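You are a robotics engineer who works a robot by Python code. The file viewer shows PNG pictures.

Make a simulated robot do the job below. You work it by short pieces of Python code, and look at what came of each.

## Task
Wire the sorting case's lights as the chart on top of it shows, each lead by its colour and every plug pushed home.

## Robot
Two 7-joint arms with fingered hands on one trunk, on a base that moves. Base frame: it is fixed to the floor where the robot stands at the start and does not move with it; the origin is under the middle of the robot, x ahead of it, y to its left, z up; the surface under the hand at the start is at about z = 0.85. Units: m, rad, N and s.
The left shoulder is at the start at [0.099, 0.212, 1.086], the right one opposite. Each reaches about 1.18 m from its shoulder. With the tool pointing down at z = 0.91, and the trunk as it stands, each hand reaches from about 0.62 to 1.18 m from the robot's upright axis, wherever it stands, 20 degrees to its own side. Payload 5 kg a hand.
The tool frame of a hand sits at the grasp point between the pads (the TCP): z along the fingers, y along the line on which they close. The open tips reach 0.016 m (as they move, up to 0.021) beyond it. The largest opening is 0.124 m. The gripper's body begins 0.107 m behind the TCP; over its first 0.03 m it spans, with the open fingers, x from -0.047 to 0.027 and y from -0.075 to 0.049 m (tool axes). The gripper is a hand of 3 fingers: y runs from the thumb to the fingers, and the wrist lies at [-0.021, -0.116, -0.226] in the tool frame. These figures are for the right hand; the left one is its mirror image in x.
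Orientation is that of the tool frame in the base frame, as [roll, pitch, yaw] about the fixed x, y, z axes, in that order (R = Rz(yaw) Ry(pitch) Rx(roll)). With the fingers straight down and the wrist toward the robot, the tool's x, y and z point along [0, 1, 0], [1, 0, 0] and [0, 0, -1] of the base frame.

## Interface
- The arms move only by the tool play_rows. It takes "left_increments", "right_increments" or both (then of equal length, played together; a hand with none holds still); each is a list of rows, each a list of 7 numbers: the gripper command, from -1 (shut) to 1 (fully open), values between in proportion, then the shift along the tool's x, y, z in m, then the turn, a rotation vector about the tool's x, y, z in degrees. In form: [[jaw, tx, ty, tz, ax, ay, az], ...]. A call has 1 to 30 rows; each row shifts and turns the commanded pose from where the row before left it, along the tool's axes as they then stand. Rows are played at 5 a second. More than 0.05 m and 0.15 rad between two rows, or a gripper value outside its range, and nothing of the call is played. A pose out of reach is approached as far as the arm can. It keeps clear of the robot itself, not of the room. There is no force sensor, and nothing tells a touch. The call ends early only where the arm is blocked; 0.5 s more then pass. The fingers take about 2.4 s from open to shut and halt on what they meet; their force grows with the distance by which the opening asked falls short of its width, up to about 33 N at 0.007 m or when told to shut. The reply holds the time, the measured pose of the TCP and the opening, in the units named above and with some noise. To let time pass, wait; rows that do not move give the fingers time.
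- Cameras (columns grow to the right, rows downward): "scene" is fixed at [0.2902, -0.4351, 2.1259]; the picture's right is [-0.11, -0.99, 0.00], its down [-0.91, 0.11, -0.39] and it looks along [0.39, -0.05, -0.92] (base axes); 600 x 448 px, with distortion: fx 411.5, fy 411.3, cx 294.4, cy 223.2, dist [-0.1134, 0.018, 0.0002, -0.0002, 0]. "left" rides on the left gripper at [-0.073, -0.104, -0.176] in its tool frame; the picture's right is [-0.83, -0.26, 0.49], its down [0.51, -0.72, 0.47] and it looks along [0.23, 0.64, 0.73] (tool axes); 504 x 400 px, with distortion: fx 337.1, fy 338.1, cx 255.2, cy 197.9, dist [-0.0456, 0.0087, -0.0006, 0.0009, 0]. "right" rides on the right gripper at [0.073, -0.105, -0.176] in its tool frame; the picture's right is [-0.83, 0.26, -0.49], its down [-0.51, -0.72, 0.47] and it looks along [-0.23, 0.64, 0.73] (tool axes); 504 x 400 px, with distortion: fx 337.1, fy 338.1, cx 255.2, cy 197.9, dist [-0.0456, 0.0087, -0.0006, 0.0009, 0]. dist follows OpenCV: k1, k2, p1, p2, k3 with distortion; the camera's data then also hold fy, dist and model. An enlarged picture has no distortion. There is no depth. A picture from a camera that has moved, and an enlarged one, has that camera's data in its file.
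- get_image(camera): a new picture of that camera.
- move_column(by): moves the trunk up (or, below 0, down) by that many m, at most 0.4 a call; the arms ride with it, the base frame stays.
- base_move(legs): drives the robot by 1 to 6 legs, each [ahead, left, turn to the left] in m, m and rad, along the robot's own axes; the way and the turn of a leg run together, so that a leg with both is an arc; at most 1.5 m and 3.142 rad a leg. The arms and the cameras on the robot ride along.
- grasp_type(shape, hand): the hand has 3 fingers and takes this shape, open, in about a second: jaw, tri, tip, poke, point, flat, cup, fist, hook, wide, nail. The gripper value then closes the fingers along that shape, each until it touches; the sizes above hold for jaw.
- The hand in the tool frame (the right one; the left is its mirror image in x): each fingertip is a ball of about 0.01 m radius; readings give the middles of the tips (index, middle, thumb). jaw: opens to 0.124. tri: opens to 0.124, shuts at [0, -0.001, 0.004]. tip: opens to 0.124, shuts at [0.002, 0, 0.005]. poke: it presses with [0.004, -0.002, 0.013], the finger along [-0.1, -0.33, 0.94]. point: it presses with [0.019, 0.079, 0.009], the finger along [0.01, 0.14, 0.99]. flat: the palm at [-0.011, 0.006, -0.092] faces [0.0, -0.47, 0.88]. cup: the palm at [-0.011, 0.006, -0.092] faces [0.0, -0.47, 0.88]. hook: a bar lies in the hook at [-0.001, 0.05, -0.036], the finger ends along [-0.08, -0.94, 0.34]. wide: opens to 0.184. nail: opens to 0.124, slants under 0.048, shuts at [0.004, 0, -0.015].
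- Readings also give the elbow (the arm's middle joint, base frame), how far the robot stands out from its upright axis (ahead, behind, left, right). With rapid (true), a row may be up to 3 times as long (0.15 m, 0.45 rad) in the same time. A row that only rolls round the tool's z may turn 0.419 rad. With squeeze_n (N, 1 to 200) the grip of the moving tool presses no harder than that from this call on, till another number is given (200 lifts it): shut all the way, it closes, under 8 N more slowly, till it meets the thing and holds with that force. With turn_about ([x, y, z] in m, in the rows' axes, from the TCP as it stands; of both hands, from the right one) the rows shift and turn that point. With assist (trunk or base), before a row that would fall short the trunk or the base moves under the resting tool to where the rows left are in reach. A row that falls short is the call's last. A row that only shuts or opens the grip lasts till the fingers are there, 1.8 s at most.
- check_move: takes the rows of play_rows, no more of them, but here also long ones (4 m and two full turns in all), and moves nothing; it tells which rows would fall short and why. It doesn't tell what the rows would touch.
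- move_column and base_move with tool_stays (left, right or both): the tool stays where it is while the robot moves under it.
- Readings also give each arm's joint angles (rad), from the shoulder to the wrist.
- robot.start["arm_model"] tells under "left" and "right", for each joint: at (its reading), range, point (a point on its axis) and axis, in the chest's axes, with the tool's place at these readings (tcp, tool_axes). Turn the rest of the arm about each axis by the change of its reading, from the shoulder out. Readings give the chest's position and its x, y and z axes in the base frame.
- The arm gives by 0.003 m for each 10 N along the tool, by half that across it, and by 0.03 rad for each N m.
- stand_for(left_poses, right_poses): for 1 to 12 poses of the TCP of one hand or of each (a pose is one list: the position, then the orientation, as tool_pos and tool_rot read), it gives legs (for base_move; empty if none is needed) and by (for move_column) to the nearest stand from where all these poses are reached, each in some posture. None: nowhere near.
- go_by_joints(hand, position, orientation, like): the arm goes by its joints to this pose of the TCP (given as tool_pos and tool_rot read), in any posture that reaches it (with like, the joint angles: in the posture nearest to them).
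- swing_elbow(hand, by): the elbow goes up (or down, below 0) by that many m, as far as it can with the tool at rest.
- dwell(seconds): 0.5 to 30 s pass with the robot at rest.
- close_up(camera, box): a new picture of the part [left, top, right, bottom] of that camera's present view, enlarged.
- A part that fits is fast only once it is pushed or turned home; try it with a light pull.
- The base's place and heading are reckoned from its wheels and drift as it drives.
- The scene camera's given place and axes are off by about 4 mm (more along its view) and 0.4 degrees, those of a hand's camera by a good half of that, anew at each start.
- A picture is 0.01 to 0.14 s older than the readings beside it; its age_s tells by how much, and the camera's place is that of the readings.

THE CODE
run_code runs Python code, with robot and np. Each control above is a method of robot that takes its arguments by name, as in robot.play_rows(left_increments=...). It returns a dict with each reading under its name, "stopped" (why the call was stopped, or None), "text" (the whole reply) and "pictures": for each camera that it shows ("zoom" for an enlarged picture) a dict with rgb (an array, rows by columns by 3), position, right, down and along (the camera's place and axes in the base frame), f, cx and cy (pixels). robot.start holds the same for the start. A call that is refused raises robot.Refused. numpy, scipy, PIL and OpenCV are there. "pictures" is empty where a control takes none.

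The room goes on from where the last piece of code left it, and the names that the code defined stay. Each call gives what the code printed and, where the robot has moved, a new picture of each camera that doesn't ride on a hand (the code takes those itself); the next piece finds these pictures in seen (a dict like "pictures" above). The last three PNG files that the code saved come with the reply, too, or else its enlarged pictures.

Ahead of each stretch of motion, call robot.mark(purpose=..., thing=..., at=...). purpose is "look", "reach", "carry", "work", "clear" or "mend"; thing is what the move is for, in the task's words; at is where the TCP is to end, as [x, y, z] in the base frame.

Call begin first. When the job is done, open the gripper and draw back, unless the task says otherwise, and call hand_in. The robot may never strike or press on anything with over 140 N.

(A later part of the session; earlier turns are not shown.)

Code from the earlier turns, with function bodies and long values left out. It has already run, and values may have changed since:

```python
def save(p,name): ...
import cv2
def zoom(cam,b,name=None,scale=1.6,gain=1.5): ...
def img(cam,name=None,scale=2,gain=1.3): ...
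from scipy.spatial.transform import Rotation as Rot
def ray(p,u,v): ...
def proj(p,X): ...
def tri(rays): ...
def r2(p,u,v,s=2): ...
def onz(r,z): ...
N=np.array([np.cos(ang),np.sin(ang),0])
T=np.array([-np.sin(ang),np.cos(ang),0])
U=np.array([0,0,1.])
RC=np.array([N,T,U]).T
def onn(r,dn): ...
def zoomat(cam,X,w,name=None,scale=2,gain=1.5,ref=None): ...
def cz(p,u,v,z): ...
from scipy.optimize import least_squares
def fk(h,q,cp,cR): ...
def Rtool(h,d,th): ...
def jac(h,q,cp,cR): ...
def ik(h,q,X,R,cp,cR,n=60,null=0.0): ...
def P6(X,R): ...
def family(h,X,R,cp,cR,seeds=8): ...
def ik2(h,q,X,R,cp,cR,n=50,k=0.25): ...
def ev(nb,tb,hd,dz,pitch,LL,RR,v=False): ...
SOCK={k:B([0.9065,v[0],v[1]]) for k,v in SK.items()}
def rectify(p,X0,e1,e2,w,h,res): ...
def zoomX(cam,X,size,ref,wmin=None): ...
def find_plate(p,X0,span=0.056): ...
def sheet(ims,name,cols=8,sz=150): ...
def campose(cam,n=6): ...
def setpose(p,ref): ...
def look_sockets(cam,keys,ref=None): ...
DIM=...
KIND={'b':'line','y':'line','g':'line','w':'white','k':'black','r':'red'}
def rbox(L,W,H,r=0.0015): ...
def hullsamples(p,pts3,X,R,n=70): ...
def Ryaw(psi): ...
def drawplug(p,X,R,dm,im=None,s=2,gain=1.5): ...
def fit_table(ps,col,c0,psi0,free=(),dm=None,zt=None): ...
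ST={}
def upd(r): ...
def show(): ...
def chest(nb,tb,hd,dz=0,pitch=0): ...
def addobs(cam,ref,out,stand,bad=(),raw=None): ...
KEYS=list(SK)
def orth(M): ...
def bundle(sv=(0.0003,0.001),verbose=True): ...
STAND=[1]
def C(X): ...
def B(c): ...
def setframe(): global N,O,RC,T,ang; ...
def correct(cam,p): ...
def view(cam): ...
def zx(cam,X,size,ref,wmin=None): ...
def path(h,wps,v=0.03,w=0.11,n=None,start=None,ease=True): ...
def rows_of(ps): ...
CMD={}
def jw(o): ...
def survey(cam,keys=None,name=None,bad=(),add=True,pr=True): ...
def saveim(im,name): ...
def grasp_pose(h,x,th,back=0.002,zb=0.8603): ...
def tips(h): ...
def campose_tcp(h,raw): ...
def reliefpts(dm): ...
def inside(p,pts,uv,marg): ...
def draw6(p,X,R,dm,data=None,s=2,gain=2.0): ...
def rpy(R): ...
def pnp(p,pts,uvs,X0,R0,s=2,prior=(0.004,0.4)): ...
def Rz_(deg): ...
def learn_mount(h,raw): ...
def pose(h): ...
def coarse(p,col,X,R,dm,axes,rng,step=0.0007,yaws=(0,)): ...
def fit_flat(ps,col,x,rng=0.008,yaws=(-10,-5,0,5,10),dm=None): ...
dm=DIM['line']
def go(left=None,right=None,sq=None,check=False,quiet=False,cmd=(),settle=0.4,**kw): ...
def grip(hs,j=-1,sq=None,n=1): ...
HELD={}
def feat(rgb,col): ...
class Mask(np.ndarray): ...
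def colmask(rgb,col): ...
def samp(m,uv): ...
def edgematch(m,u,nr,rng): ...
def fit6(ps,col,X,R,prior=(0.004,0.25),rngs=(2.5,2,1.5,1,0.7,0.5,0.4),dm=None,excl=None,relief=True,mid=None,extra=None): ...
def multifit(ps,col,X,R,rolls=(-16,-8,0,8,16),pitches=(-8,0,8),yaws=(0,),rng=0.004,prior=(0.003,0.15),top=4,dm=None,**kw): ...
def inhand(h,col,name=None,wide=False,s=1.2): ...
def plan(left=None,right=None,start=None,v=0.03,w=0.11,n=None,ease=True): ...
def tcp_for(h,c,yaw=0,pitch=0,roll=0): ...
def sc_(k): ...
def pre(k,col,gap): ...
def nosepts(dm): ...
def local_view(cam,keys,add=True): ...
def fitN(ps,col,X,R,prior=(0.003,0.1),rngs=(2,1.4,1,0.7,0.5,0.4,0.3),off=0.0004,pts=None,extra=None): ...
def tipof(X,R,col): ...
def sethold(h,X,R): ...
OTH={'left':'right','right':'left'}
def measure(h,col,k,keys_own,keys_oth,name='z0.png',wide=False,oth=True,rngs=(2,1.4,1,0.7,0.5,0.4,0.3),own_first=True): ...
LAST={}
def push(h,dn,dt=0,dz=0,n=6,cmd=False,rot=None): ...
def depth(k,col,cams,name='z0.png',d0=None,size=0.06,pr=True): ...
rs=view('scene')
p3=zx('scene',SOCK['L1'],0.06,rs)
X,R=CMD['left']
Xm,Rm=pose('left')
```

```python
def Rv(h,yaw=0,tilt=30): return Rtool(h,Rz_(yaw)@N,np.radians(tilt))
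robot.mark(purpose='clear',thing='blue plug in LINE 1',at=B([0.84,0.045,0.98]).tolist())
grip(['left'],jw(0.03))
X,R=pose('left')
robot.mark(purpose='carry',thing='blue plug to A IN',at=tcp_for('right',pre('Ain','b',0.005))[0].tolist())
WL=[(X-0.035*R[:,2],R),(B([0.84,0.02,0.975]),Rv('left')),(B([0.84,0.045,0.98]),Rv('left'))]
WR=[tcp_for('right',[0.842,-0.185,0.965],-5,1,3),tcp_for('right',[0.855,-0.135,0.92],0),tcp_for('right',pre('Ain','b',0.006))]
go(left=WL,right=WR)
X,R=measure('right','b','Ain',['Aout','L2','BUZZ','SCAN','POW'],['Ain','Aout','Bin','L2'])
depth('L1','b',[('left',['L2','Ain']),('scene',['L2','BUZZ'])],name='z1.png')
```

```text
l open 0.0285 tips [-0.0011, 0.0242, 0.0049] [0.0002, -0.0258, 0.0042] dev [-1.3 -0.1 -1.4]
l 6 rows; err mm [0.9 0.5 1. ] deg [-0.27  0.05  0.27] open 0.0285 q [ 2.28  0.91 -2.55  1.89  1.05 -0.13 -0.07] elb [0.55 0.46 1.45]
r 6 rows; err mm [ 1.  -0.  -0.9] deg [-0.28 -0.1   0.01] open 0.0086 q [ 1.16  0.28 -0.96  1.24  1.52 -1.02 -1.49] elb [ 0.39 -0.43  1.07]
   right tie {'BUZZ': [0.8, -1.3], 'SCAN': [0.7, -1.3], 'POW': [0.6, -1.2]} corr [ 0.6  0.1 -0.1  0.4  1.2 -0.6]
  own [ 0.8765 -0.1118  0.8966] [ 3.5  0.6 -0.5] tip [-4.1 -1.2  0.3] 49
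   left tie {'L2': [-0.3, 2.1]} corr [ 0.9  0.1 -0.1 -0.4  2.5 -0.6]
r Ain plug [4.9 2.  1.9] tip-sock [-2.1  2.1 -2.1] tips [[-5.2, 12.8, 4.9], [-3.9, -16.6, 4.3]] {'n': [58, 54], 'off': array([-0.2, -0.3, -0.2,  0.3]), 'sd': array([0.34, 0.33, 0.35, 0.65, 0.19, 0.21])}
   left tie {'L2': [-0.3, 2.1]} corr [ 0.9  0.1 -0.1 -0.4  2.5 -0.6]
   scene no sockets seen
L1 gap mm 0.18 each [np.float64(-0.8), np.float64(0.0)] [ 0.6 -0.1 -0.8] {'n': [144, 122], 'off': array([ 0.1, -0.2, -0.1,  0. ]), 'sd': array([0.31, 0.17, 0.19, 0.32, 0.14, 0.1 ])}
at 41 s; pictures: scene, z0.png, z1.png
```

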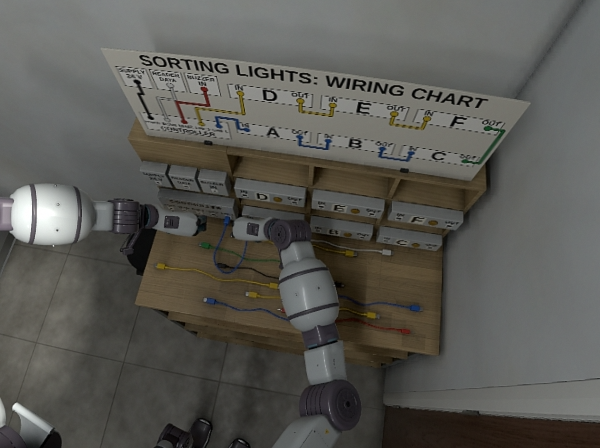

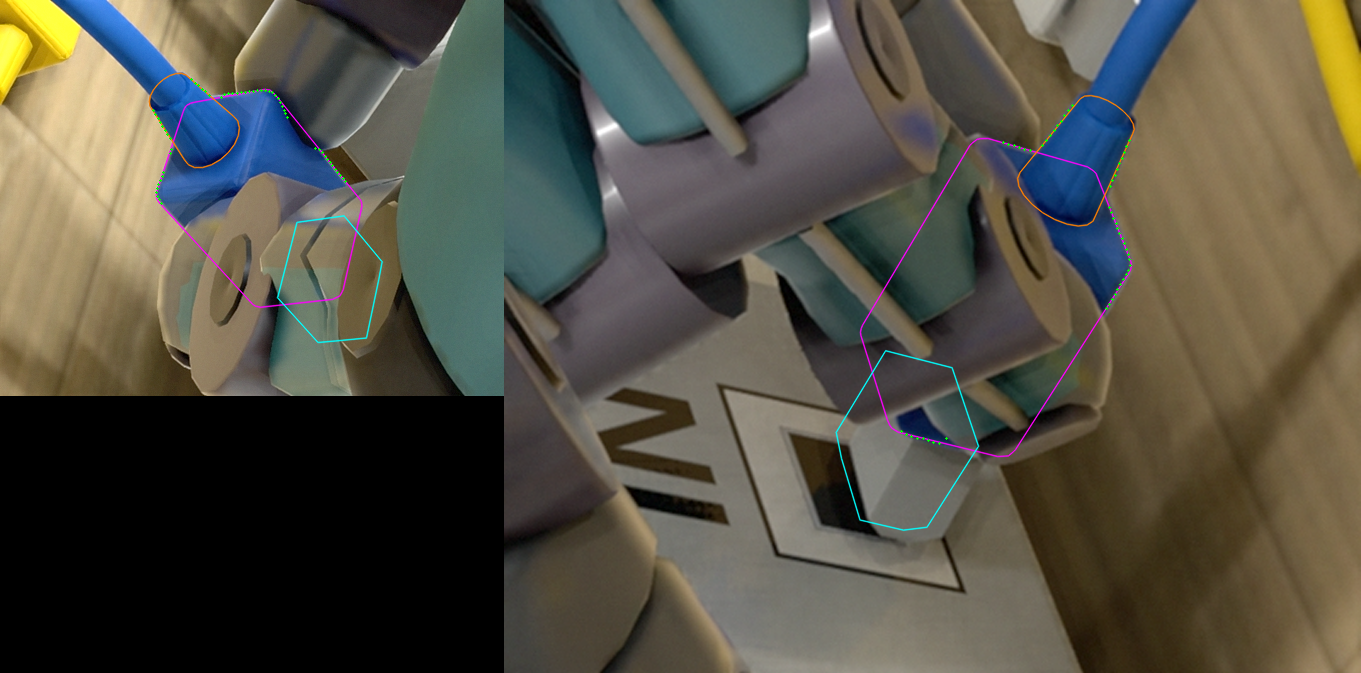

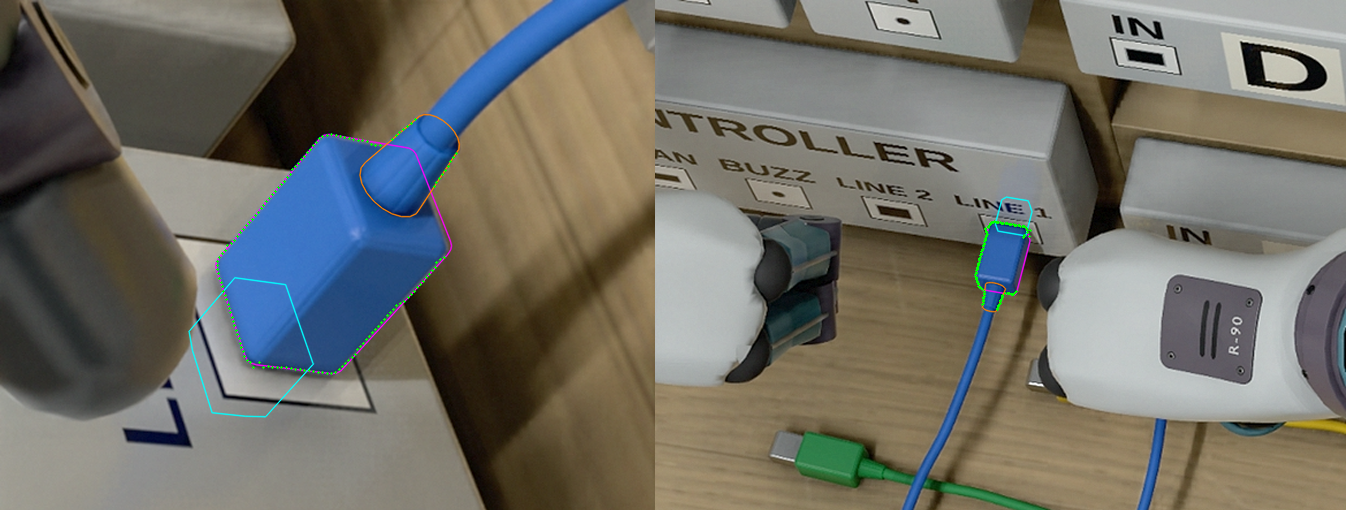

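```python
PW,PH=0.0236/2,0.0216/2
def plate_outline(cam,k,ref,name=None):
    """where the black outline of plate k is seen; works with a part of it hidden. Returns apparent centre on the face."""
    p=zx(cam,SOCK[k],0.06,ref)
    if p is None: return None
    res=0.00012; im,xs,ys=rectify(p,SOCK[k],-T,-U,0.04,0.04,res)
    g=cv2.GaussianBlur(im.astype(np.float32).mean(2),(0,0),1.0); c=(len(xs)-1)/2; o=int(round(0.0009/res)); out=[];supp=[]
    for ax,(hw,hl) in enumerate(((PW,PH),(PH,PW))):
        G=g if ax==0 else g.T; sh=np.arange(-0.005,0.005,res); prof=[]
        for sg in(-1,1):
            ins=np.roll(G,sg*o,1); outs=np.roll(G,-sg*o,1)
            rid=np.clip(np.minimum(ins-G-0.12*ins,outs-G)/(ins+8),0,0.35)*(ins>0.95*outs)*(ins>30)
            a_=int(c-(hl-0.002)/res); b_=int(c+(hl-0.002)/res)
            prof.append(np.interp(c+(sg*hw+sh)/res,np.arange(G.shape[1]),rid[a_:b_].mean(0)))
        tot=prof[0]+prof[1]; j=np.argmax(tot); w_=np.clip(tot-0.5*tot[j],0,None)*(np.abs(sh-sh[j])<0.0006)
        out.append((w_*sh).sum()/max(w_.sum(),1e-9)); supp.append(tot[j])
    X=SOCK[k]-T*out[0]-U*out[1]
    vis=np.clip(im*1.6,0,255).astype(np.uint8); cv2.rectangle(vis,(int(c+(out[0]-PW)/res),int(c+(out[1]-PH)/res)),(int(c+(out[0]+PW)/res),int(c+(out[1]+PH)/res)),(255,0,0),1)
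    return X,min(supp),vis
ims=[]
for cam,ks in(('left',['Ain','L1','L2','Aout','Bin','Bout']),('right',['L1','L2','BUZZ','SCAN','POW','Aout']),('scene',['L1','L2','Aout','Din'])):
    ref=view(cam); _,out,_=look_sockets(cam,ks,ref)
    for k in ks:
        r_=plate_outline(cam,k,ref)
        if r_: print(cam,k,((r_[0]-SOCK[k])@RC*1e3)[1:].round(2),round(r_[1],2),'old',((out[k][0]-SOCK[k])@RC*1e3)[1:].round(2)); ims.append((cam[0]+k,r_[2]))
sheet(ims,'z0.png')
r=robot.get_image(camera='left'); print([k for k in r]); 
for i in range(3):
    r=robot.get_image(camera='right'); print(r.get('right_tool_pos'),r.get('right_tool_rot'),r.get('right_fingertips'))
bundle(sv=(0.0005,0.002))
```

```text
left Ain [0.18 2.26] 0.45 old [0.26 2.23]
left L1 [-0.14  2.14] 0.28 old [4.34 2.18]
left L2 [-0.23  2.1 ] 0.68 old [-0.26  2.12]
left Aout [ 0.08 -4.67] 0.0 old [12.97 16.42]
left Bin [ 4.52 -3.05] 0.0 old [ 0.7  12.96]
left Bout [1.6  2.93] 0.18 old [1.64 2.93]
right L1 [-2.33  4.91] 0.01 old [-18.12   1.85]
right L2 [ 1.96 -1.55] 0.0 old [ 8.84 -7.91]
right BUZZ [ 0.73 -1.31] 0.51 old [ 0.77 -1.34]
right SCAN [ 0.65 -1.2 ] 0.7 old [ 0.7  -1.27]
right POW [ 0.67 -1.23] 0.69 old [ 0.65 -1.22]
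scene L1 [ 0.   -0.02] 0.1 old [0.01 1.42]
scene L2 [-0.04 -0.33] 0.17 old [-0.04 -0.3 ]
scene Aout [-4.56  0.  ] 0.0 old [  7.74 -16.58]
scene Din [ 0.02 -0.06] 0.38 old [ 0.02 -0.03]
['stopped', 'text', 'taken', 'pictures']
None None None
None None None
None None None
rms 0.3 n 91 zz [0.8959 1.076 ] +- 0.83
S [-1.6774 -3.088  13.396 ] +- [0.58 1.11 1.43]
cams [[ 3.35 -2.37  2.51 -1.92 -1.55 -1.04]
 [-1.75 -0.1   0.4  -0.74 -1.92  0.45]
 [-0.89  1.    0.98  2.83  4.14 -1.15]]
sd [0.65 0.47 0.58 1.14 0.92 1.14 0.77 0.59 0.67 1.39 1.21 1.23]
views rms [0.23 0.19 0.28 0.89 1.14 0.59]
at 41 s; pictures: z0.png
```

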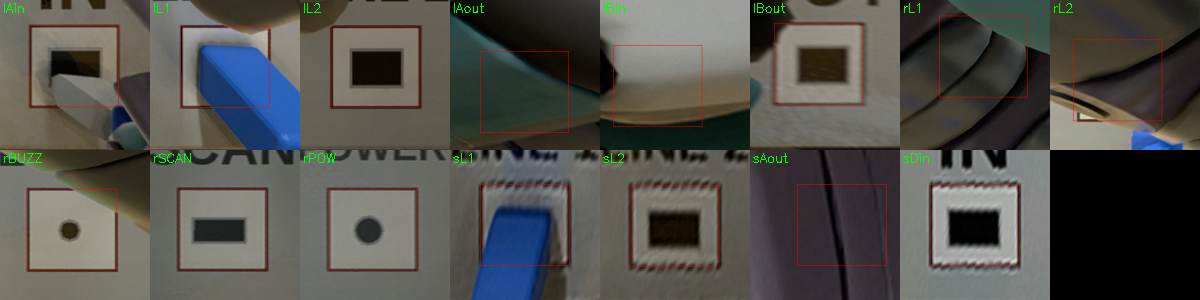

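```python
def local_view(cam,keys=None,add=True,pr=True):
    ref=view(cam); good={}
    for k in (keys or KEYS):
        if np.linalg.norm(SOCK[k]-ref['position'])>(0.5 if cam!='scene' else 9): continue
        r_=plate_outline(cam,k,ref)
        if r_ and r_[1]>(0.2 if cam!='scene' else 0.14) and np.linalg.norm(r_[0]-SOCK[k])<0.0048: good[k]=(r_[0],(0.0228,0.0208),9)
    if not good:
        if pr: print('  ',cam,'no sockets seen')
        return ref
    M=np.array([ref['right'],ref['down'],ref['along']]); pos=ref['position']
    obs=np.array([M@(v[0]-pos) for v in good.values()]); cc=np.array([M@(SOCK[k]-pos) for k in good])
    def res(x):
        c_=Rot.from_rotvec(-x[3:]).apply(cc-x[:3]); return np.r_[((c_[:,:2]/c_[:,2:]-obs[:,:2]/obs[:,2:])*obs[:,2:]/0.0001).ravel(),x[:3]/0.0006,x[3:]/0.002]
    so=least_squares(res,np.zeros(6),x_scale=0.001,loss='soft_l1'); x=so.x
    e=np.abs(so.fun[:2*len(good)]).reshape(-1,2).max(1); bad=[k for k,v in zip(good,e) if v>4]
    key=(cam,tuple(ref['raw']['position']))
    if add and cam!='scene' and key not in SEEN: SEEN.add(key); addobs(cam,ref,good,STAND[0],bad)
    if pr: print('  ',cam,'tie',' '.join(f"{k}{((v[0]-SOCK[k])@RC*1e3)[1:].round(1)}" for k,v in good.items()),'bad',bad)
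    M2=Rot.from_rotvec(-x[3:]).as_matrix()@M; q=dict(ref); q.update(position=pos+M.T@x[:3],right=M2[0],down=M2[1],along=M2[2]); return q
SEEN=set()
def nose_samples(p,X,R,dm,front=0.0085):
    pts=nosepts(dm); x1=pts[:,0].max(); cam=R.T@(p['position']-X); m3=[];tg=[]
    if dm['nw']==dm['nh']:
        m,u,nr=hullsamples(p,pts,X,R,70); ok=m[:,0]>x1-front; return m[ok],u[ok],nr[ok]
    faces=[[r_*4+i,r_*4+(i+1)%4,r_*4+4+(i+1)%4,r_*4+4+i] for r_ in(0,1) for i in range(4)]+[[8,9,10,11]]; E=set(); cen=pts.mean(0)
    for f in faces:
        n_=np.cross(pts[f[1]]-pts[f[0]],pts[f[3]]-pts[f[0]]); n_*=np.sign(n_@(pts[f].mean(0)-cen)); v_=cam-pts[f].mean(0)
        if n_@v_/np.linalg.norm(n_)/np.linalg.norm(v_)>0.1: E|={tuple(sorted((f[i],f[(i+1)%4]))) for i in range(4)}
    for a_,b_ in E:
        l=np.linalg.norm(pts[b_]-pts[a_])
        for s in np.arange(0.0006,l-0.0004,0.0005):
            m=pts[a_]+(pts[b_]-pts[a_])*s/l
            if m[0]>x1-front: m3.append(m); tg.append((pts[b_]-pts[a_])/l)
    m3=np.array(m3); u=proj(p,X+m3@R.T); d=proj(p,X+(m3+1e-4*np.array(tg))@R.T)-u; d/=np.linalg.norm(d,axis=1)[:,None]
    return m3,u,np.c_[d[:,1],-d[:,0]]
def nose_shift(p,X,R,dm,rng=2.2):
    m3,u,nr=nose_samples(p,X,R,dm); mm=p['f']/((X-p['position'])@p['along'])/1000
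    g=cv2.GaussianBlur(np.log(np.asarray(p['rgb']).astype(np.float32).mean(2)+10),(0,0),max(1.0,0.16*mm))
    gx=cv2.Sobel(g,cv2.CV_32F,1,0)/8*mm; gy=cv2.Sobel(g,cv2.CV_32F,0,1)/8*mm
    s=np.arange(-rng,rng+.01,0.1)*mm; D=np.array([[i,j] for j in s for i in s]); uv=u[None]+D[:,None]
    ax,ay=samp(gx,uv),samp(gy,uv); a_=np.abs(ax*nr[:,0]+ay*nr[:,1]); b_=np.abs(-ax*nr[:,1]+ay*nr[:,0])
    sc=np.tanh(np.clip(a_-1.5*b_,0,None)/0.12).mean(1); j=np.argmax(sc)
    far=np.linalg.norm(D-D[j],axis=1)>0.7*mm
    return D[j],sc[j],sc[far].max(),mm,m3.mean(0)
def measure(h,col,k,name='z0.png',wide=False,oth=None,rngs=(2,1.4,1,0.7,0.5,0.4,0.3),nose=True,click=None,pr=False):
    dm=DIM[KIND[col]]; o=oth or OTH[h]
    v1=local_view(h,pr=pr); Xt,Rt=pose(h); X=Xt+Rt@HELD[h][0]; R=Rt@HELD[h][1]
    p1=zx(h,X,0.05,v1); ft=np.array(ST[h+'_fingertips']); tp=Xt+ft[[0,2]]@Rt.T
    kw=dict(rolls=(-16,-8,0,8,16),pitches=(-16,-8,0,8,16)) if wide else dict(rolls=(-5,0,5),pitches=(-5,0,5))
    X,R,q,data=multifit([p1],col,X,R,mid=(tp.mean(0),0.00015),**kw)
    print('  own',rpy(R),'tip',((tipof(X,R,col)-SOCK[k])@RC*1e3).round(1),q['n'])
    ps=[p1]; v2=local_view(o,pr=pr); p2=zx(o,X+0.010*N,0.06 if o!='scene' else 0.08,v2)
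    if p2 is not None: ps.append(p2)
    ex=lambda X,R:[(tp.mean(0)-X)@R[:,1]/0.001]
    X,R,q,data,ofs=fitN(ps,col,X,R,rngs=rngs,extra=ex,off=0.0003)
    print('  two',rpy(R),'tip',((tipof(X,R,col)-SOCK[k])@RC*1e3).round(1),q['n'])
    if nose and len(ps)==2:
        D,s1,s2,mm,mc=nose_shift(p2,X+ofs[1],R,dm)
        if click is not None: D=np.array(click)*mm
        print('  nose shift mm',(D/mm).round(2),'score',round(s1,2),round(s2,2))
        pts=[(1,mc,proj(p2,X+ofs[1]+R@mc)+D)]*3
        X,R,q,data,ofs=fitN(ps,col,X,R,rngs=(0.8,0.6,0.4),extra=ex,pts=pts,off=0.0003)
    print(h[0],k,'plug',rpy(R),'tip-sock',((tipof(X,R,col)-SOCK[k])@RC*1e3).round(1),'tips',((tp-X)@R*1e3).round(1).tolist(),q['n'],q['off'])
    ims=[draw6(p,X+f,R,dm,data,s=s_*396/p['rgb'].shape[0],gain=g_) for p,f,s_,g_ in zip(ps,ofs,(1.0,1.6),(2.0,1.6))]
    if len(ims)==2:
        uv=proj(p2,tipof(X,R,col)); u,v=int(np.clip(uv[0],70,p2['rgb'].shape[1]-70)),int(np.clip(uv[1],55,p2['rgb'].shape[0]-55))
        cr=np.asarray(p2['rgb'])[v-33:v+33,u-70:u+70].astype(float); cr=np.clip((cr-np.percentile(cr,1))/(np.percentile(cr,99)-np.percentile(cr,1)+1)*255,0,255).astype(np.uint8)
        ims[0]=np.vstack([ims[0],cv2.resize(cr,(ims[0].shape[1],ims[1].shape[0]-ims[0].shape[0]),interpolation=cv2.INTER_CUBIC)])
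    saveim(np.hstack(ims),name); sethold(h,X,R); LAST.update(ps=ps,X=X,R=R)
    return X,R
X,R=measure('right','b','Ain',pr=True)
```

```text
right tie SUP[ 0.3 -0.2] READ[ 0.2 -0.2] POW[ 0.3 -0.6] SCAN[ 0.2 -0.5] BUZZ[ 0.2 -0.6] bad []
  own [ 4.1  0.8 -0.2] tip [-3.8 -0.8  0.2] 44
   left tie READ[-0.   0.8] Dout[1.1 1. ] BUZZ[0.  1.3] L2[0.2 1.4] L1[0.3 1.4] Ain[0.6 1.5] bad []
  two [5.3 2.1 1.9] tip [-2.1  2.4 -2.1] [56, 55]
  nose shift mm [0.7 1.2] score 0.71 0.58
r Ain plug [10.9  2.5  5.1] tip-sock [-2.1  4.5 -2.4] tips [[-4.6, 12.7, 3.8], [-4.9, -16.6, 6.3]] [52, 55] [ 0.  -0.2 -0.   0.1]
at 41 s; pictures: z0.png
```

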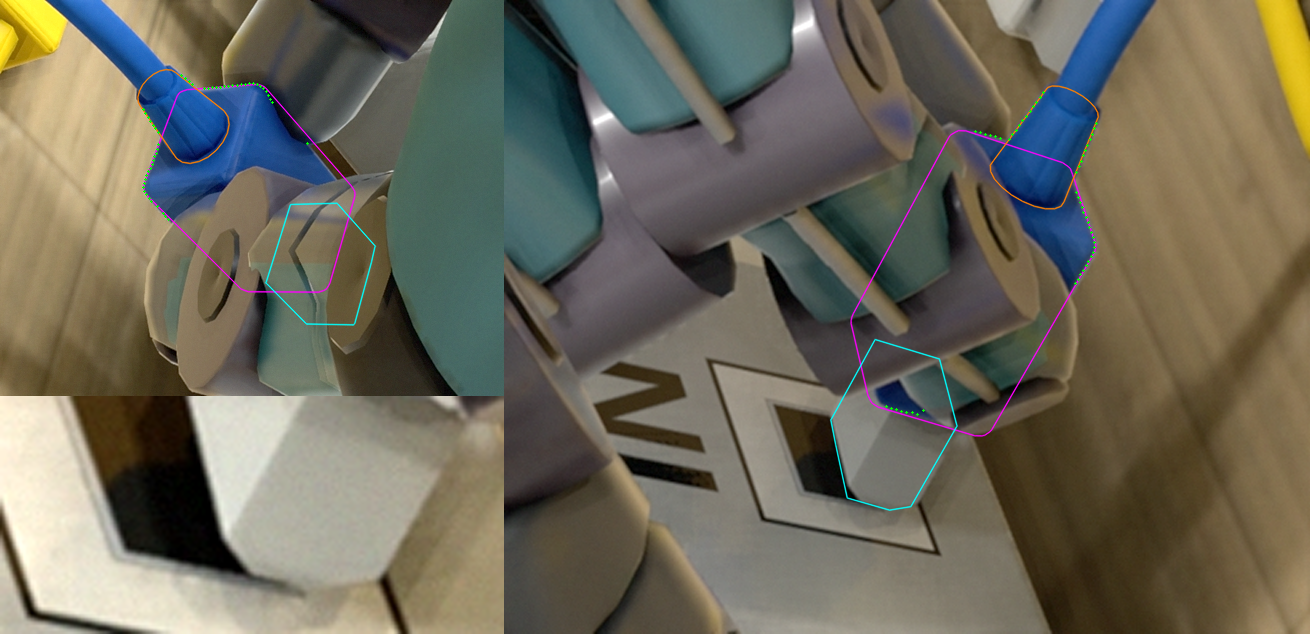

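```python
def bodypts(dm): return rbox(dm['L'],dm['W'],dm['H'],dm.get('r',0.0015))
def nosepts(dm):
    x0=dm['L']/2; x1=x0+dm['nl']
    if dm['nw']==dm['nh']:
        a_=np.linspace(0,2*np.pi,16,endpoint=False); cs=np.c_[np.cos(a_),np.sin(a_)]; r=dm['nw']/2; ch=dm.get('ci',min(0.001,r*0.4))
        return np.vstack([np.c_[np.full(16,x),cs*rr] for x,rr in ((x0,r),(x1-dm.get('cl',1.5*ch),r),(x1,r-ch))])
    sg=np.array([[1,1],[1,-1],[-1,-1],[-1,1]]); hw=np.array([dm['nw'],dm['nh']])/2
    return np.vstack([np.c_[np.full(4,x),sg*hh] for x,hh in ((x0,hw),(x1-dm.get('cl',0.002),hw),(x1,hw-dm.get('ci',0.0013)))])
vl=local_view('left',pr=False); vr=local_view('right',pr=False)
tests=[('left',vl,'b',SOCK['L1']-0.0129*N,RC),('left',vl,'g',B([0.8095,0.0249,0.857]),Ryaw(1.4994)),('left',vl,'y',B([0.859,-0.0713,0.857]),Ryaw(np.pi/2)),('right',vr,'g',B([0.8095,0.0249,0.857]),Ryaw(1.4994)),('right',vr,'y',B([0.859,-0.0713,0.857]),Ryaw(np.pi/2))]
ims=[];TP=[]
for cam,v_,col,X,R in tests:
    p=zx(cam,X+0.004*R[:,0],0.055,v_)
    if p is None: continue
    sc,X,R=coarse(p,col,X,R,dm,[p['right'],p['down']],0.003,step=0.0004)
    X,R,q,data,ofs=fitN([p],col,X,R,prior=(0.0005,0.03),rngs=(0.8,0.5,0.3)); print(cam,col,C(X),rpy(R),q['n'],sc); TP.append((p,col,X+ofs[0],R))
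    ims.append(draw6(p,X+ofs[0],R,dm,None,s=2,gain=1.6))
for i,im in enumerate(ims[1:4]): saveim(im,f'z{i}.png')
```

```text
left b [ 0.8934 -0.0337  0.8956] [ 1.2  0.  -0.9] [143] 1.0
left g [0.8095 0.0248 0.8564] [-0.8 -1.1 86. ] [132] 0.8354430379746836
left y [ 0.8595 -0.0717  0.8571] [-2.   0.1 90. ] [99] 0.6666666666666666
right g [0.8094 0.0249 0.857 ] [ 0.1  1.  85.7] [92] 0.6986301369863014
right y [ 0.8597 -0.0715  0.8566] [-0.5 -0.2 90.4] [116] 0.8133333333333334
at 41 s; pictures: z0.png, z1.png, z2.png
```

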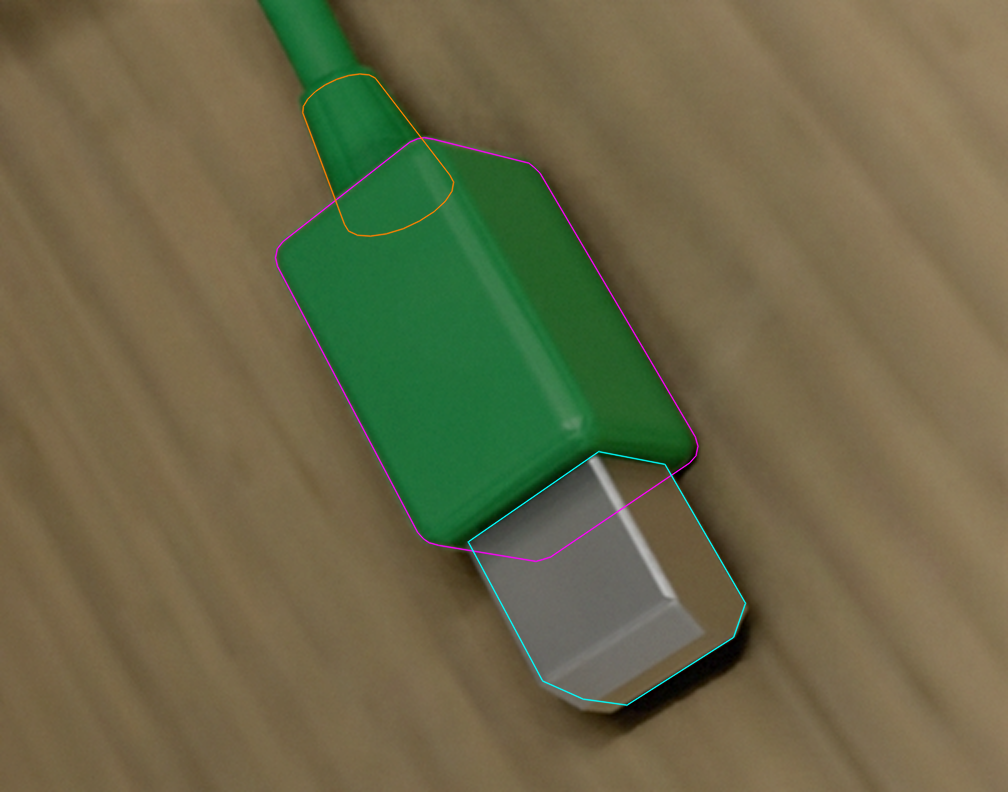

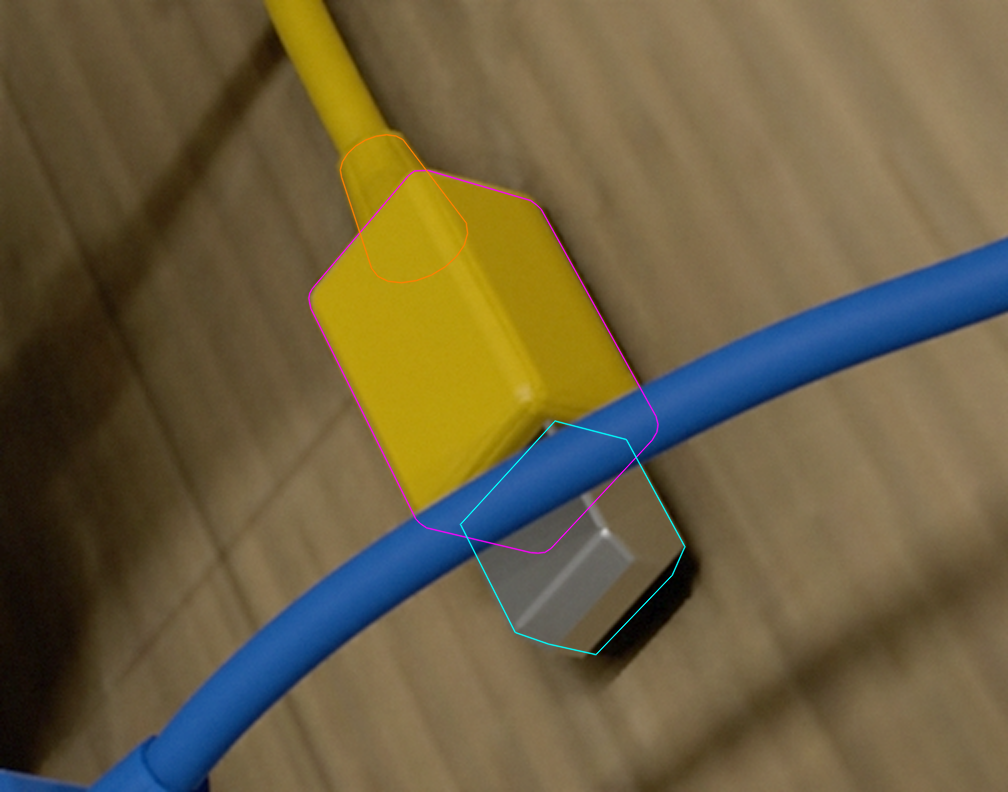

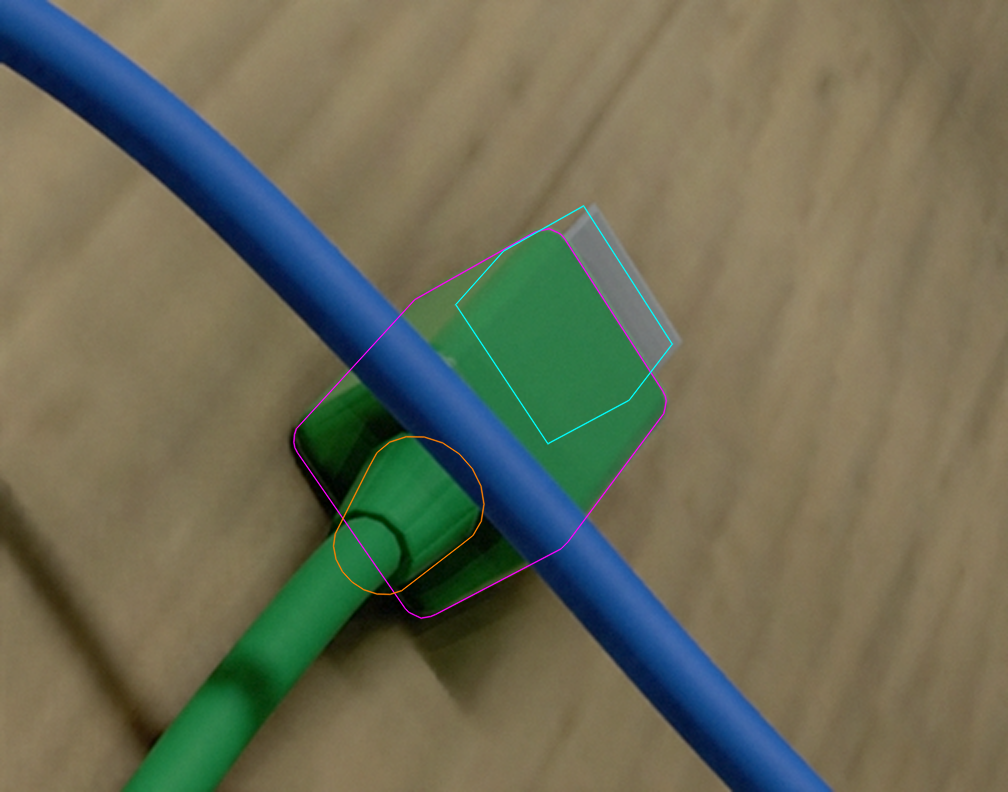

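```python
def nosepts(dm):
    x0=dm['L']/2; x1=x0+dm['nl']
    if dm['nw']==dm['nh']:
        a_=np.linspace(0,2*np.pi,16,endpoint=False); cs=np.c_[np.cos(a_),np.sin(a_)]; r=dm['nw']/2; ch=dm.get('ci',min(0.001,r*0.4))
        return np.vstack([np.c_[np.full(16,x),cs*rr] for x,rr in ((x0,r),(x1-dm.get('cl',1.5*ch),r),(x1,r-ch))])
    sg=np.array([[1,1],[1,-1],[-1,-1],[-1,1]]); hw=np.array([dm['nw'],dm['nh']])/2
    return np.vstack([np.c_[np.full(4,x),sg*hh] for x,hh in ((x0,hw),(x1-dm.get('cl',0.002),hw),(x1,hw-[dm.get('cw',0.0013),dm.get('ch',0.0013)]))])
def calib(TP,clicks,d0,free,iters=4):
    ms=[colmask(t[0]['rgb'],t[1]) for t in TP]; x=np.r_[[d0[k] for k in free],np.zeros(6*len(TP))]; nf=len(free)
    def un(x):
        d=dict(d0); d.update(zip(free,x[:nf])); return d,[(t[2]+x[nf+6*i:nf+6*i+3],t[3]@Rot.from_rotvec(x[nf+6*i+3:nf+6*i+6]).as_matrix()) for i,t in enumerate(TP)]
    def sil(p,pts,X,R,u,nr): return ((proj(p,X+pts@R.T)[None]-u[:,None])*nr[:,None]).sum(2).max(1)
    for it in range(iters):
        d,P=un(x); data=[]
        for i,(t,m,(X,R)) in enumerate(zip(TP,ms,P)):
            p=t[0]; mm=p['f']/((X-p['position'])@p['along'])/1000
            for j,(pt,oth,n_) in enumerate(((bodypts(d),reliefpts(d),160),(reliefpts(d),bodypts(d),60))):
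                m3,u,nr=hullsamples(p,pt,X,R,n_); tg=edgematch(m,u,nr,0.6*mm+1); ok=~np.isnan(tg)&~inside(p,X+oth@R.T,u,0.5*mm)&~inside(p,X+nosepts(d)@R.T,u,0.3*mm)
                if j: ok&=(m3[:,0]>pt[:,0].min()+0.0005)
                data.append((i,j,u[ok]+nr[ok]*tg[ok,None],nr[ok],mm))
        def res(x):
            d,P=un(x); e=[]
            for i,j,u,nr,mm in data:
                r_=sil(TP[i][0],reliefpts(d) if j else bodypts(d),*P[i],u,nr)/mm/0.08; e.append(np.sign(r_)*np.sqrt(np.log1p(r_**2))*0.6)
            for i,idx,uv in clicks: e.append((proj(TP[i][0],P[i][0]+P[i][1]@nosepts(d)[idx])-((np.array(uv)+.5)/2-.5))/1.0)
            e.append((x[nf:].reshape(-1,6)/([0.0004]*3+[0.012]*3)).ravel()); e.append((x[:nf]-[d0[k] for k in free])/0.001)
            return np.concatenate(e)
        x=least_squares(res,x,x_scale=np.r_[[.001]*nf,([.001]*3+[.03]*3)*len(TP)]).x
    return un(x)
TP2=[(TP[0][0],'b',TP[0][2],Ryaw(np.radians(-0.5))),(TP[1][0],'g',B([0.8095,0.0249,0.857]),Ryaw(np.radians(86))),(TP[2][0],'y',B([0.8595,-0.0717,0.857]),Ryaw(np.radians(90.2))),(TP[3][0],'g',B([0.8095,0.0249,0.857]),Ryaw(np.radians(86))),(TP[4][0],'y',B([0.8595,-0.0717,0.857]),Ryaw(np.radians(90.2)))]
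clicks=[(1,4,(672,598)),(1,5,(541,680)),(1,8,(704,632)),(1,9,(587,708)),(1,10,(610,711)),(1,11,(733,637)),(1,7,(745,603)),(1,0,(591,457)),(1,3,(665,465)),
(2,4,(605,531)),(2,8,(634,560)),(2,5,(514,632)),(2,9,(556,647)),(2,10,(590,654)),(2,11,(672,572)),(2,7,(685,546)),(3,4,(595,205)),(3,5,(681,341))]
d0=dict(DIM['line'],r=0.0015,cl=0.0025,cw=0.0013,ch=0.002,nl=0.0135,rl=0.0105)
d,P=calib(TP2,clicks,d0,['L','W','H','r','r0','r1','nl','nw','nh','cl','cw','ch'])
print({k:round(v*1e3,2) for k,v in d.items()}); print([(C(X).round(4),rpy(R)) for X,R in P])
def drawplug(p,X,R,dm,im=None,s=2,gain=1.5):
    if im is None: im=cv2.resize(np.clip(np.asarray(p['rgb'])*float(gain),0,255).astype(np.uint8),None,fx=s,fy=s,interpolation=cv2.INTER_CUBIC)
    for pts,colr in ((bodypts(dm),(255,0,255)),(nosepts(dm),(0,255,255))):
        uv=(proj(p,X+pts@R.T)+.5)*s-.5; hh=cv2.convexHull(uv.astype(np.float32))
        cv2.polylines(im,[np.round(hh*8).astype(np.int32)],True,colr,1,cv2.LINE_AA,3)
    return im
saveim(np.hstack([draw6(TP2[i][0],*P[i],d,None,s=2,gain=1.6)[:,200:850] for i in(0,1)]),'z0.png')
```

```text
{'L': np.float64(22.3), 'W': np.float64(15.17), 'H': np.float64(12.91), 'nl': np.float64(13.74), 'nw': np.float64(-5.57), 'nh': np.float64(-12.59), 'rl': 10.5, 'r0': np.float64(4.1), 'r1': np.float64(2.86), 'r': np.float64(0.63), 'cl': np.float64(3.11), 'cw': np.float64(-1.84), 'ch': np.float64(0.25)}
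[(array([ 0.8926, -0.0341,  0.8952]), array([ 0.5, -0.9, -0.5])), (array([0.809 , 0.0253, 0.8571]), array([11.1, 13.5, 78.6])), (array([ 0.8608, -0.0738,  0.8597]), array([ 5.8, 22.2, 83.4])), (array([0.8072, 0.026 , 0.857 ]), array([ 20. , -14.9,  86.3])), (array([ 0.8597, -0.0728,  0.8564]), array([ 0.6, -0.4, 89.8]))]
at 41 s; pictures: z0.png
```

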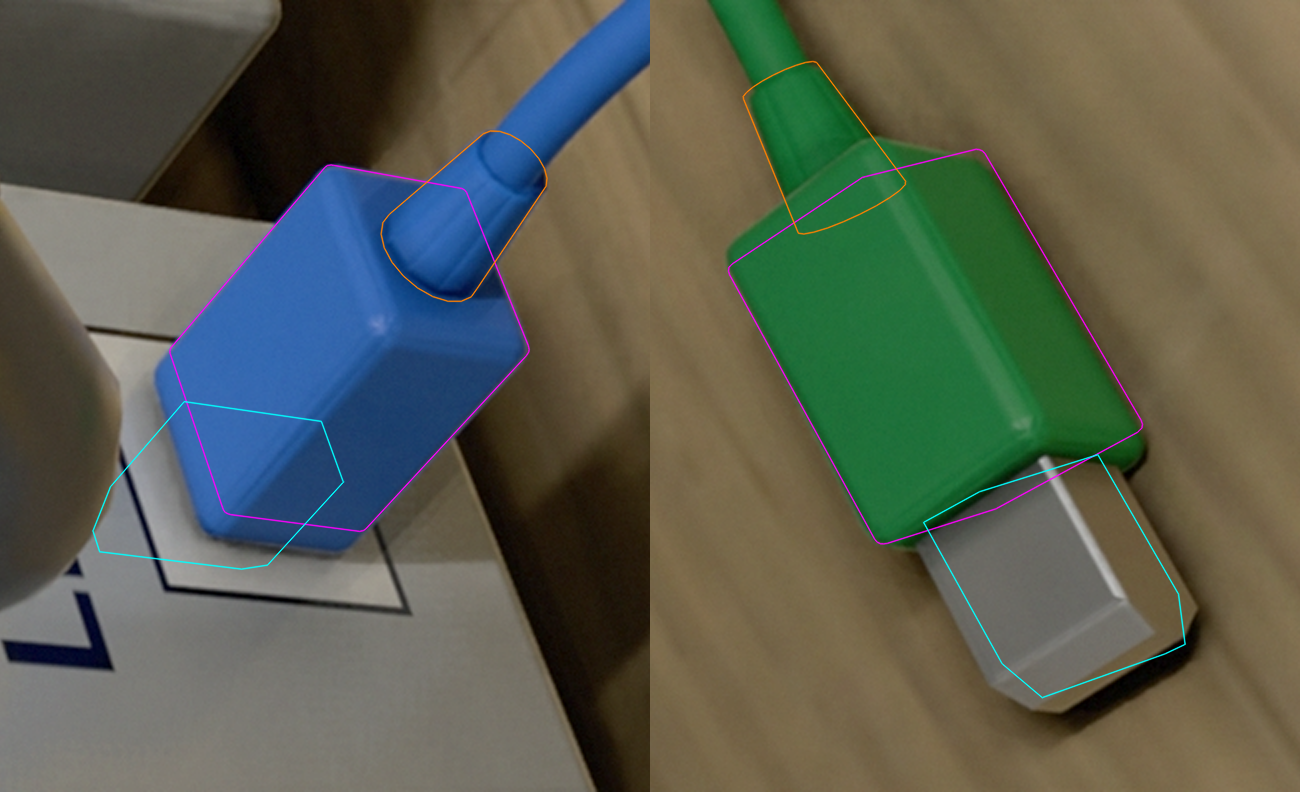

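```python
mp={0:0,1:3,2:2,3:1}
clicks2=[(i,idx//4*4+mp[idx%4],uv) for i,idx,uv in clicks]
d,P=calib(TP2,clicks2,d0,['L','W','H','r','r0','r1','nl','nw','nh','cl','cw','ch'])
print({k:round(float(v)*1e3,2) for k,v in d.items()}); print([(C(X).round(4),rpy(R)) for X,R in P])
saveim(np.hstack([draw6(TP2[i][0],*P[i],d,None,s=2,gain=1.6)[:,200:850] for i in(0,1)]),'z0.png')
```

```text
{'L': 25.74, 'W': 15.72, 'H': 13.5, 'nl': 13.12, 'nw': 11.34, 'nh': 8.16, 'rl': 10.5, 'r0': 3.92, 'r1': 2.95, 'r': 1.6, 'cl': 2.18, 'cw': 0.65, 'ch': 2.4}
[(array([ 0.8935, -0.0337,  0.8956]), array([ 0.1, -0.5, -0.9])), (array([0.8094, 0.0252, 0.8567]), array([-0. , -0.1, 85.3])), (array([ 0.8594, -0.0718,  0.857 ]), array([-0.1,  0.8, 89.7])), (array([0.8093, 0.0249, 0.8569]), array([ 0.4, -0.1, 85.5])), (array([ 0.8594, -0.072 ,  0.8569]), array([-0.2, -0.3, 90.1]))]
at 41 s; pictures: z0.png
```

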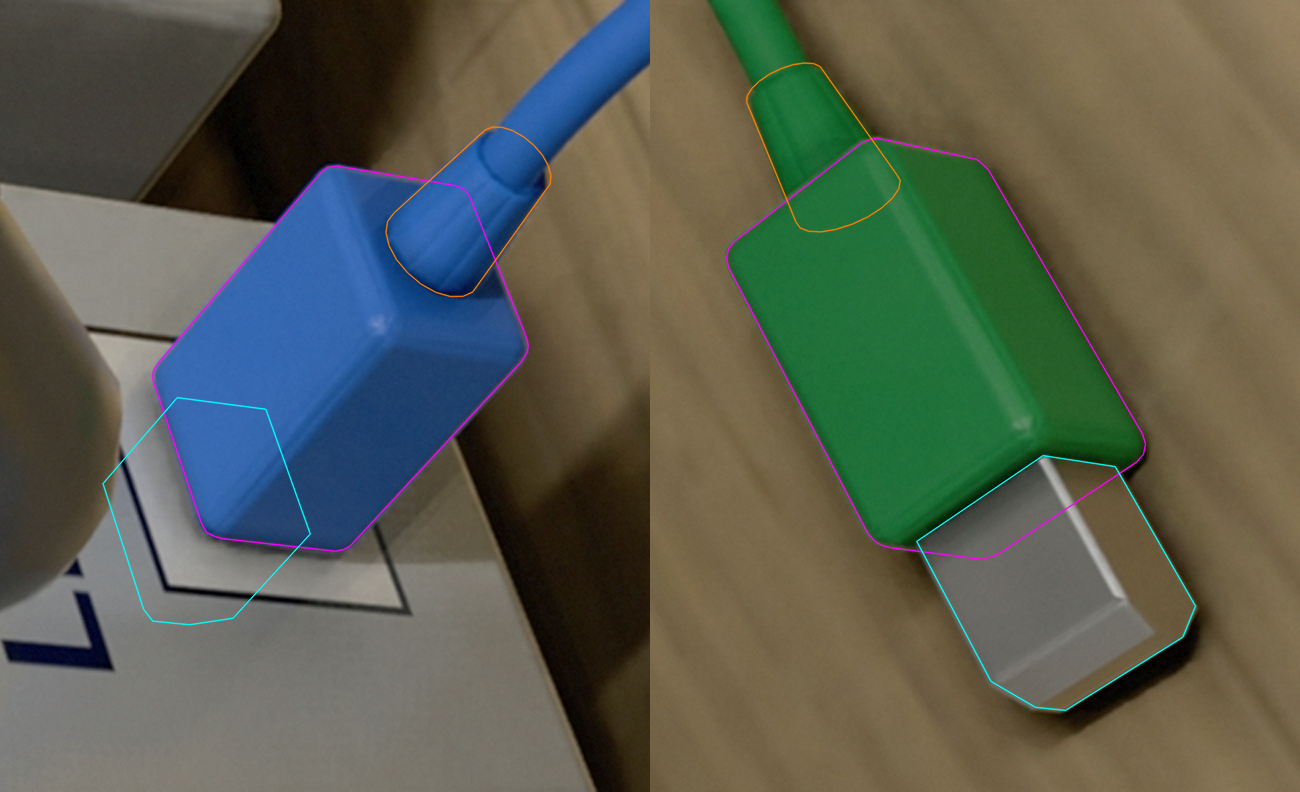

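```python
DIM['line'].update({k:float(v) for k,v in d.items()}); DIM['line']['rl']=0.010; DIM['line']['r0']=0.00398; dm=DIM['line']
def nose_match(p,X,R,dm,D,rg):
    m3,u,nr=nose_samples(p,X,R,dm,front=0.012); mm=p['f']/((X-p['position'])@p['along'])/1000
    g=cv2.GaussianBlur(np.log(np.asarray(p['rgb']).astype(np.float32).mean(2)+10),(0,0),max(1.0,0.14*mm))
    gx=cv2.Sobel(g,cv2.CV_32F,1,0)/8*mm; gy=cv2.Sobel(g,cv2.CV_32F,0,1)/8*mm
    s=np.arange(-rg*mm,rg*mm+.01,0.25); u=u+D; uv=u[:,None]+nr[:,None]*s[None,:,None]
    ax,ay=samp(gx,uv),samp(gy,uv); a_=np.abs(ax*nr[:,:1]+ay*nr[:,1:]); b_=np.abs(-ax*nr[:,1:]+ay*nr[:,:1])
    j=np.argmax(a_,1); i=np.arange(len(j)); ok=(j>0)&(j<len(s)-1)&(a_[i,j]>0.06)&(a_[i,j]>2*b_[i,j])
    return m3[ok],(u+nr*s[j][:,None])[ok],nr[ok],mm
def fitN(ps,col,X,R,prior=(0.003,0.1),rngs=(2,1.4,1,0.7,0.5,0.4,0.3),off=0.0004,pts=None,extra=None,nose=None):
    dm=DIM[KIND[col]]; X0,R0=X.copy(),R.copy(); ms=[colmask(p['rgb'],col) for p in ps]
    body=bodypts(dm); rel=reliefpts(dm); x=np.zeros(6+2*len(ps))
    un=lambda x:(X0+R0@x[:3],R0@Rot.from_rotvec(x[3:6]).as_matrix())
    of=lambda x,i:x[6+2*i]*ps[i]['right']+x[7+2*i]*ps[i]['down']
    for it,rg in enumerate(rngs):
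        X,R=un(x); data=[]
        for i,(p,m) in enumerate(zip(ps,ms)):
            Xi=X+of(x,i); mm=p['f']/((X-p['position'])@p['along'])/1000
            for pt,oth,n_ in ((body,rel,160),(rel,body,60)):
                m3,u,nr=hullsamples(p,pt,Xi,R,n_); tg=edgematch(m,u,nr,(rg if i else min(rg,0.8))*mm+1)
                ok=~np.isnan(tg)&~inside(p,Xi+oth@R.T,u,0.5*mm)
                if pt is rel: ok&=(m3[:,0]>rel[:,0].min()+0.0005)
                if ok.any(): data.append((p,m3[ok],u[ok]+nr[ok]*tg[ok,None],nr[ok],mm,i))
        if nose is not None:
            m3,tu,nr,mm=nose_match(ps[1],X+of(x,1),R,dm,nose if it==0 else np.zeros(2),0.5)
            if len(m3): data.append((ps[1],m3,tu,nr,mm,1))
        sg=max(0.07,rg*0.25)
        def res(x):
            X,R=un(x); r_=np.concatenate([((proj(p,X+of(x,i)+m3@R.T)-tu)*nr).sum(1)/mm/sg for p,m3,tu,nr,mm,i in data])
            e=[np.sign(r_)*np.sqrt(np.log1p(r_**2))*0.6,x[:3]/prior[0],x[3:6]/prior[1],x[6:]/off]
            if extra: e.append(extra(X,R))
            return np.concatenate(e)
        so=least_squares(res,x,x_scale=[.001]*3+[.05]*3+[.001]*(len(x)-6)); x=so.x
    X,R=un(x); sd=np.sqrt(np.diag(np.linalg.inv(so.jac.T@so.jac))); nn=sum(len(d[1]) for d in data)
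    return X,R,dict(n=[sum(len(d[1]) for d in data if d[5]==i) for i in range(len(ps))],inl=int((np.abs(so.fun[:nn])<0.65).sum()),off=(x[6:]*1e3).round(1),sd=np.r_[sd[:3]*1e3,np.degrees(sd[3:6])].round(2)),data,[of(x,i) for i in range(len(ps))]
def measure(h,col,k,name='z0.png',wide=False,oth=None,rngs=(2,1.4,1,0.7,0.5,0.4,0.3),nose=True,click=None,pr=False):
    dm=DIM[KIND[col]]; o=oth or OTH[h]
    v1=local_view(h,pr=pr); Xt,Rt=pose(h); X=Xt+Rt@HELD[h][0]; R=Rt@HELD[h][1]
    p1=zx(h,X,0.05,v1); ft=np.array(ST[h+'_fingertips']); tp=Xt+ft[[0,2]]@Rt.T
    kw=dict(rolls=(-16,-8,0,8,16),pitches=(-16,-8,0,8,16)) if wide else dict(rolls=(-5,0,5),pitches=(-5,0,5))
    X,R,q,data=multifit([p1],col,X,R,mid=(tp.mean(0),0.00015),**kw)
    print('  own',rpy(R),'tip',((tipof(X,R,col)-SOCK[k])@RC*1e3).round(1),q['n'])
    ps=[p1]; v2=local_view(o,pr=pr); p2=zx(o,X+0.010*N,0.06 if o!='scene' else 0.08,v2)
    if p2 is not None: ps.append(p2)
    ex=lambda X,R:[(tp.mean(0)-X)@R[:,1]/0.001]
    if len(ps)==2:
        los=X-p1['position']; los/=np.linalg.norm(los); ds=np.arange(-0.006,0.0061,0.0005)
        sc=[coarse(p2,col,X+d_*los,R,dm,[p2['right'],p2['down']],0.0008,step=0.0004)[0]-abs(d_)*10 for d_ in ds]; X=X+ds[np.argmax(sc)]*los
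    X,R,q,data,ofs=fitN(ps,col,X,R,rngs=(1.2,0.9,0.7,0.5,0.4,0.3),extra=ex,off=0.0003)
    print('  two',rpy(R),'tip',((tipof(X,R,col)-SOCK[k])@RC*1e3).round(1),q['n'],q['inl'])
    if nose and len(ps)==2:
        D,s1,s2,mm,mc=nose_shift(p2,X+ofs[1],R,dm)
        if click is not None: D=np.array(click)*mm
        print('  nose shift mm',(D/mm).round(2),'score',round(s1,2),round(s2,2))
        X,R,q,data,ofs=fitN(ps,col,X,R,rngs=(1.5,0.8,0.6,0.4,0.3),extra=ex,nose=D,off=0.0003)
    print(h[0],k,'plug',rpy(R),'tip-sock',((tipof(X,R,col)-SOCK[k])@RC*1e3).round(1),'tips',((tp-X)@R*1e3).round(1).tolist(),q['n'],q['inl'],q['off'])
    ims=[draw6(p,X+f,R,dm,data,s=s_*396/p['rgb'].shape[0],gain=g_) for p,f,s_,g_ in zip(ps,ofs,(1.0,1.6),(2.0,1.6))]
    if len(ims)==2:
        uv=proj(p2,tipof(X,R,col)-0.003*R[:,0]); u,v=int(np.clip(uv[0],106,p2['rgb'].shape[1]-106)),int(np.clip(uv[1],55,p2['rgb'].shape[0]-55))
        cr=np.asarray(p2['rgb'])[v-50:v+50,u-106:u+106].astype(float); cr=np.clip((cr-np.percentile(cr,1))/(np.percentile(cr,99)-np.percentile(cr,1)+1)*255,0,255).astype(np.uint8)
        ims[0]=np.vstack([ims[0],cv2.resize(cr,(ims[0].shape[1],ims[1].shape[0]-ims[0].shape[0]),interpolation=cv2.INTER_CUBIC)])
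    saveim(np.hstack(ims),name); sethold(h,X,R); LAST.update(ps=ps,X=X,R=R)
    return X,R
sethold('right',B([0.877,-0.110,0.896]),RC@Rot.from_euler('xyz',[4,1,0],degrees=True).as_matrix())
X,R=measure('right','b','Ain')
```

```text
own [7.2 4.7 4.9] tip [-4.7  1.8 -1.7] 50
  two [8.  2.9 3.4] tip [-2.2  3.4 -2.7] [69, 57] 114
  nose shift mm [0.3 0.3] score 0.71 0.67
r Ain plug [7.1 3.3 4. ] tip-sock [-2.1  3.8 -3. ] tips [[-4.8, 12.6, 4.9], [-4.5, -16.8, 5.4]] [65, 128] 145 [-0.1 -0.2 -0.1  0.2]
at 41 s; pictures: z0.png
```

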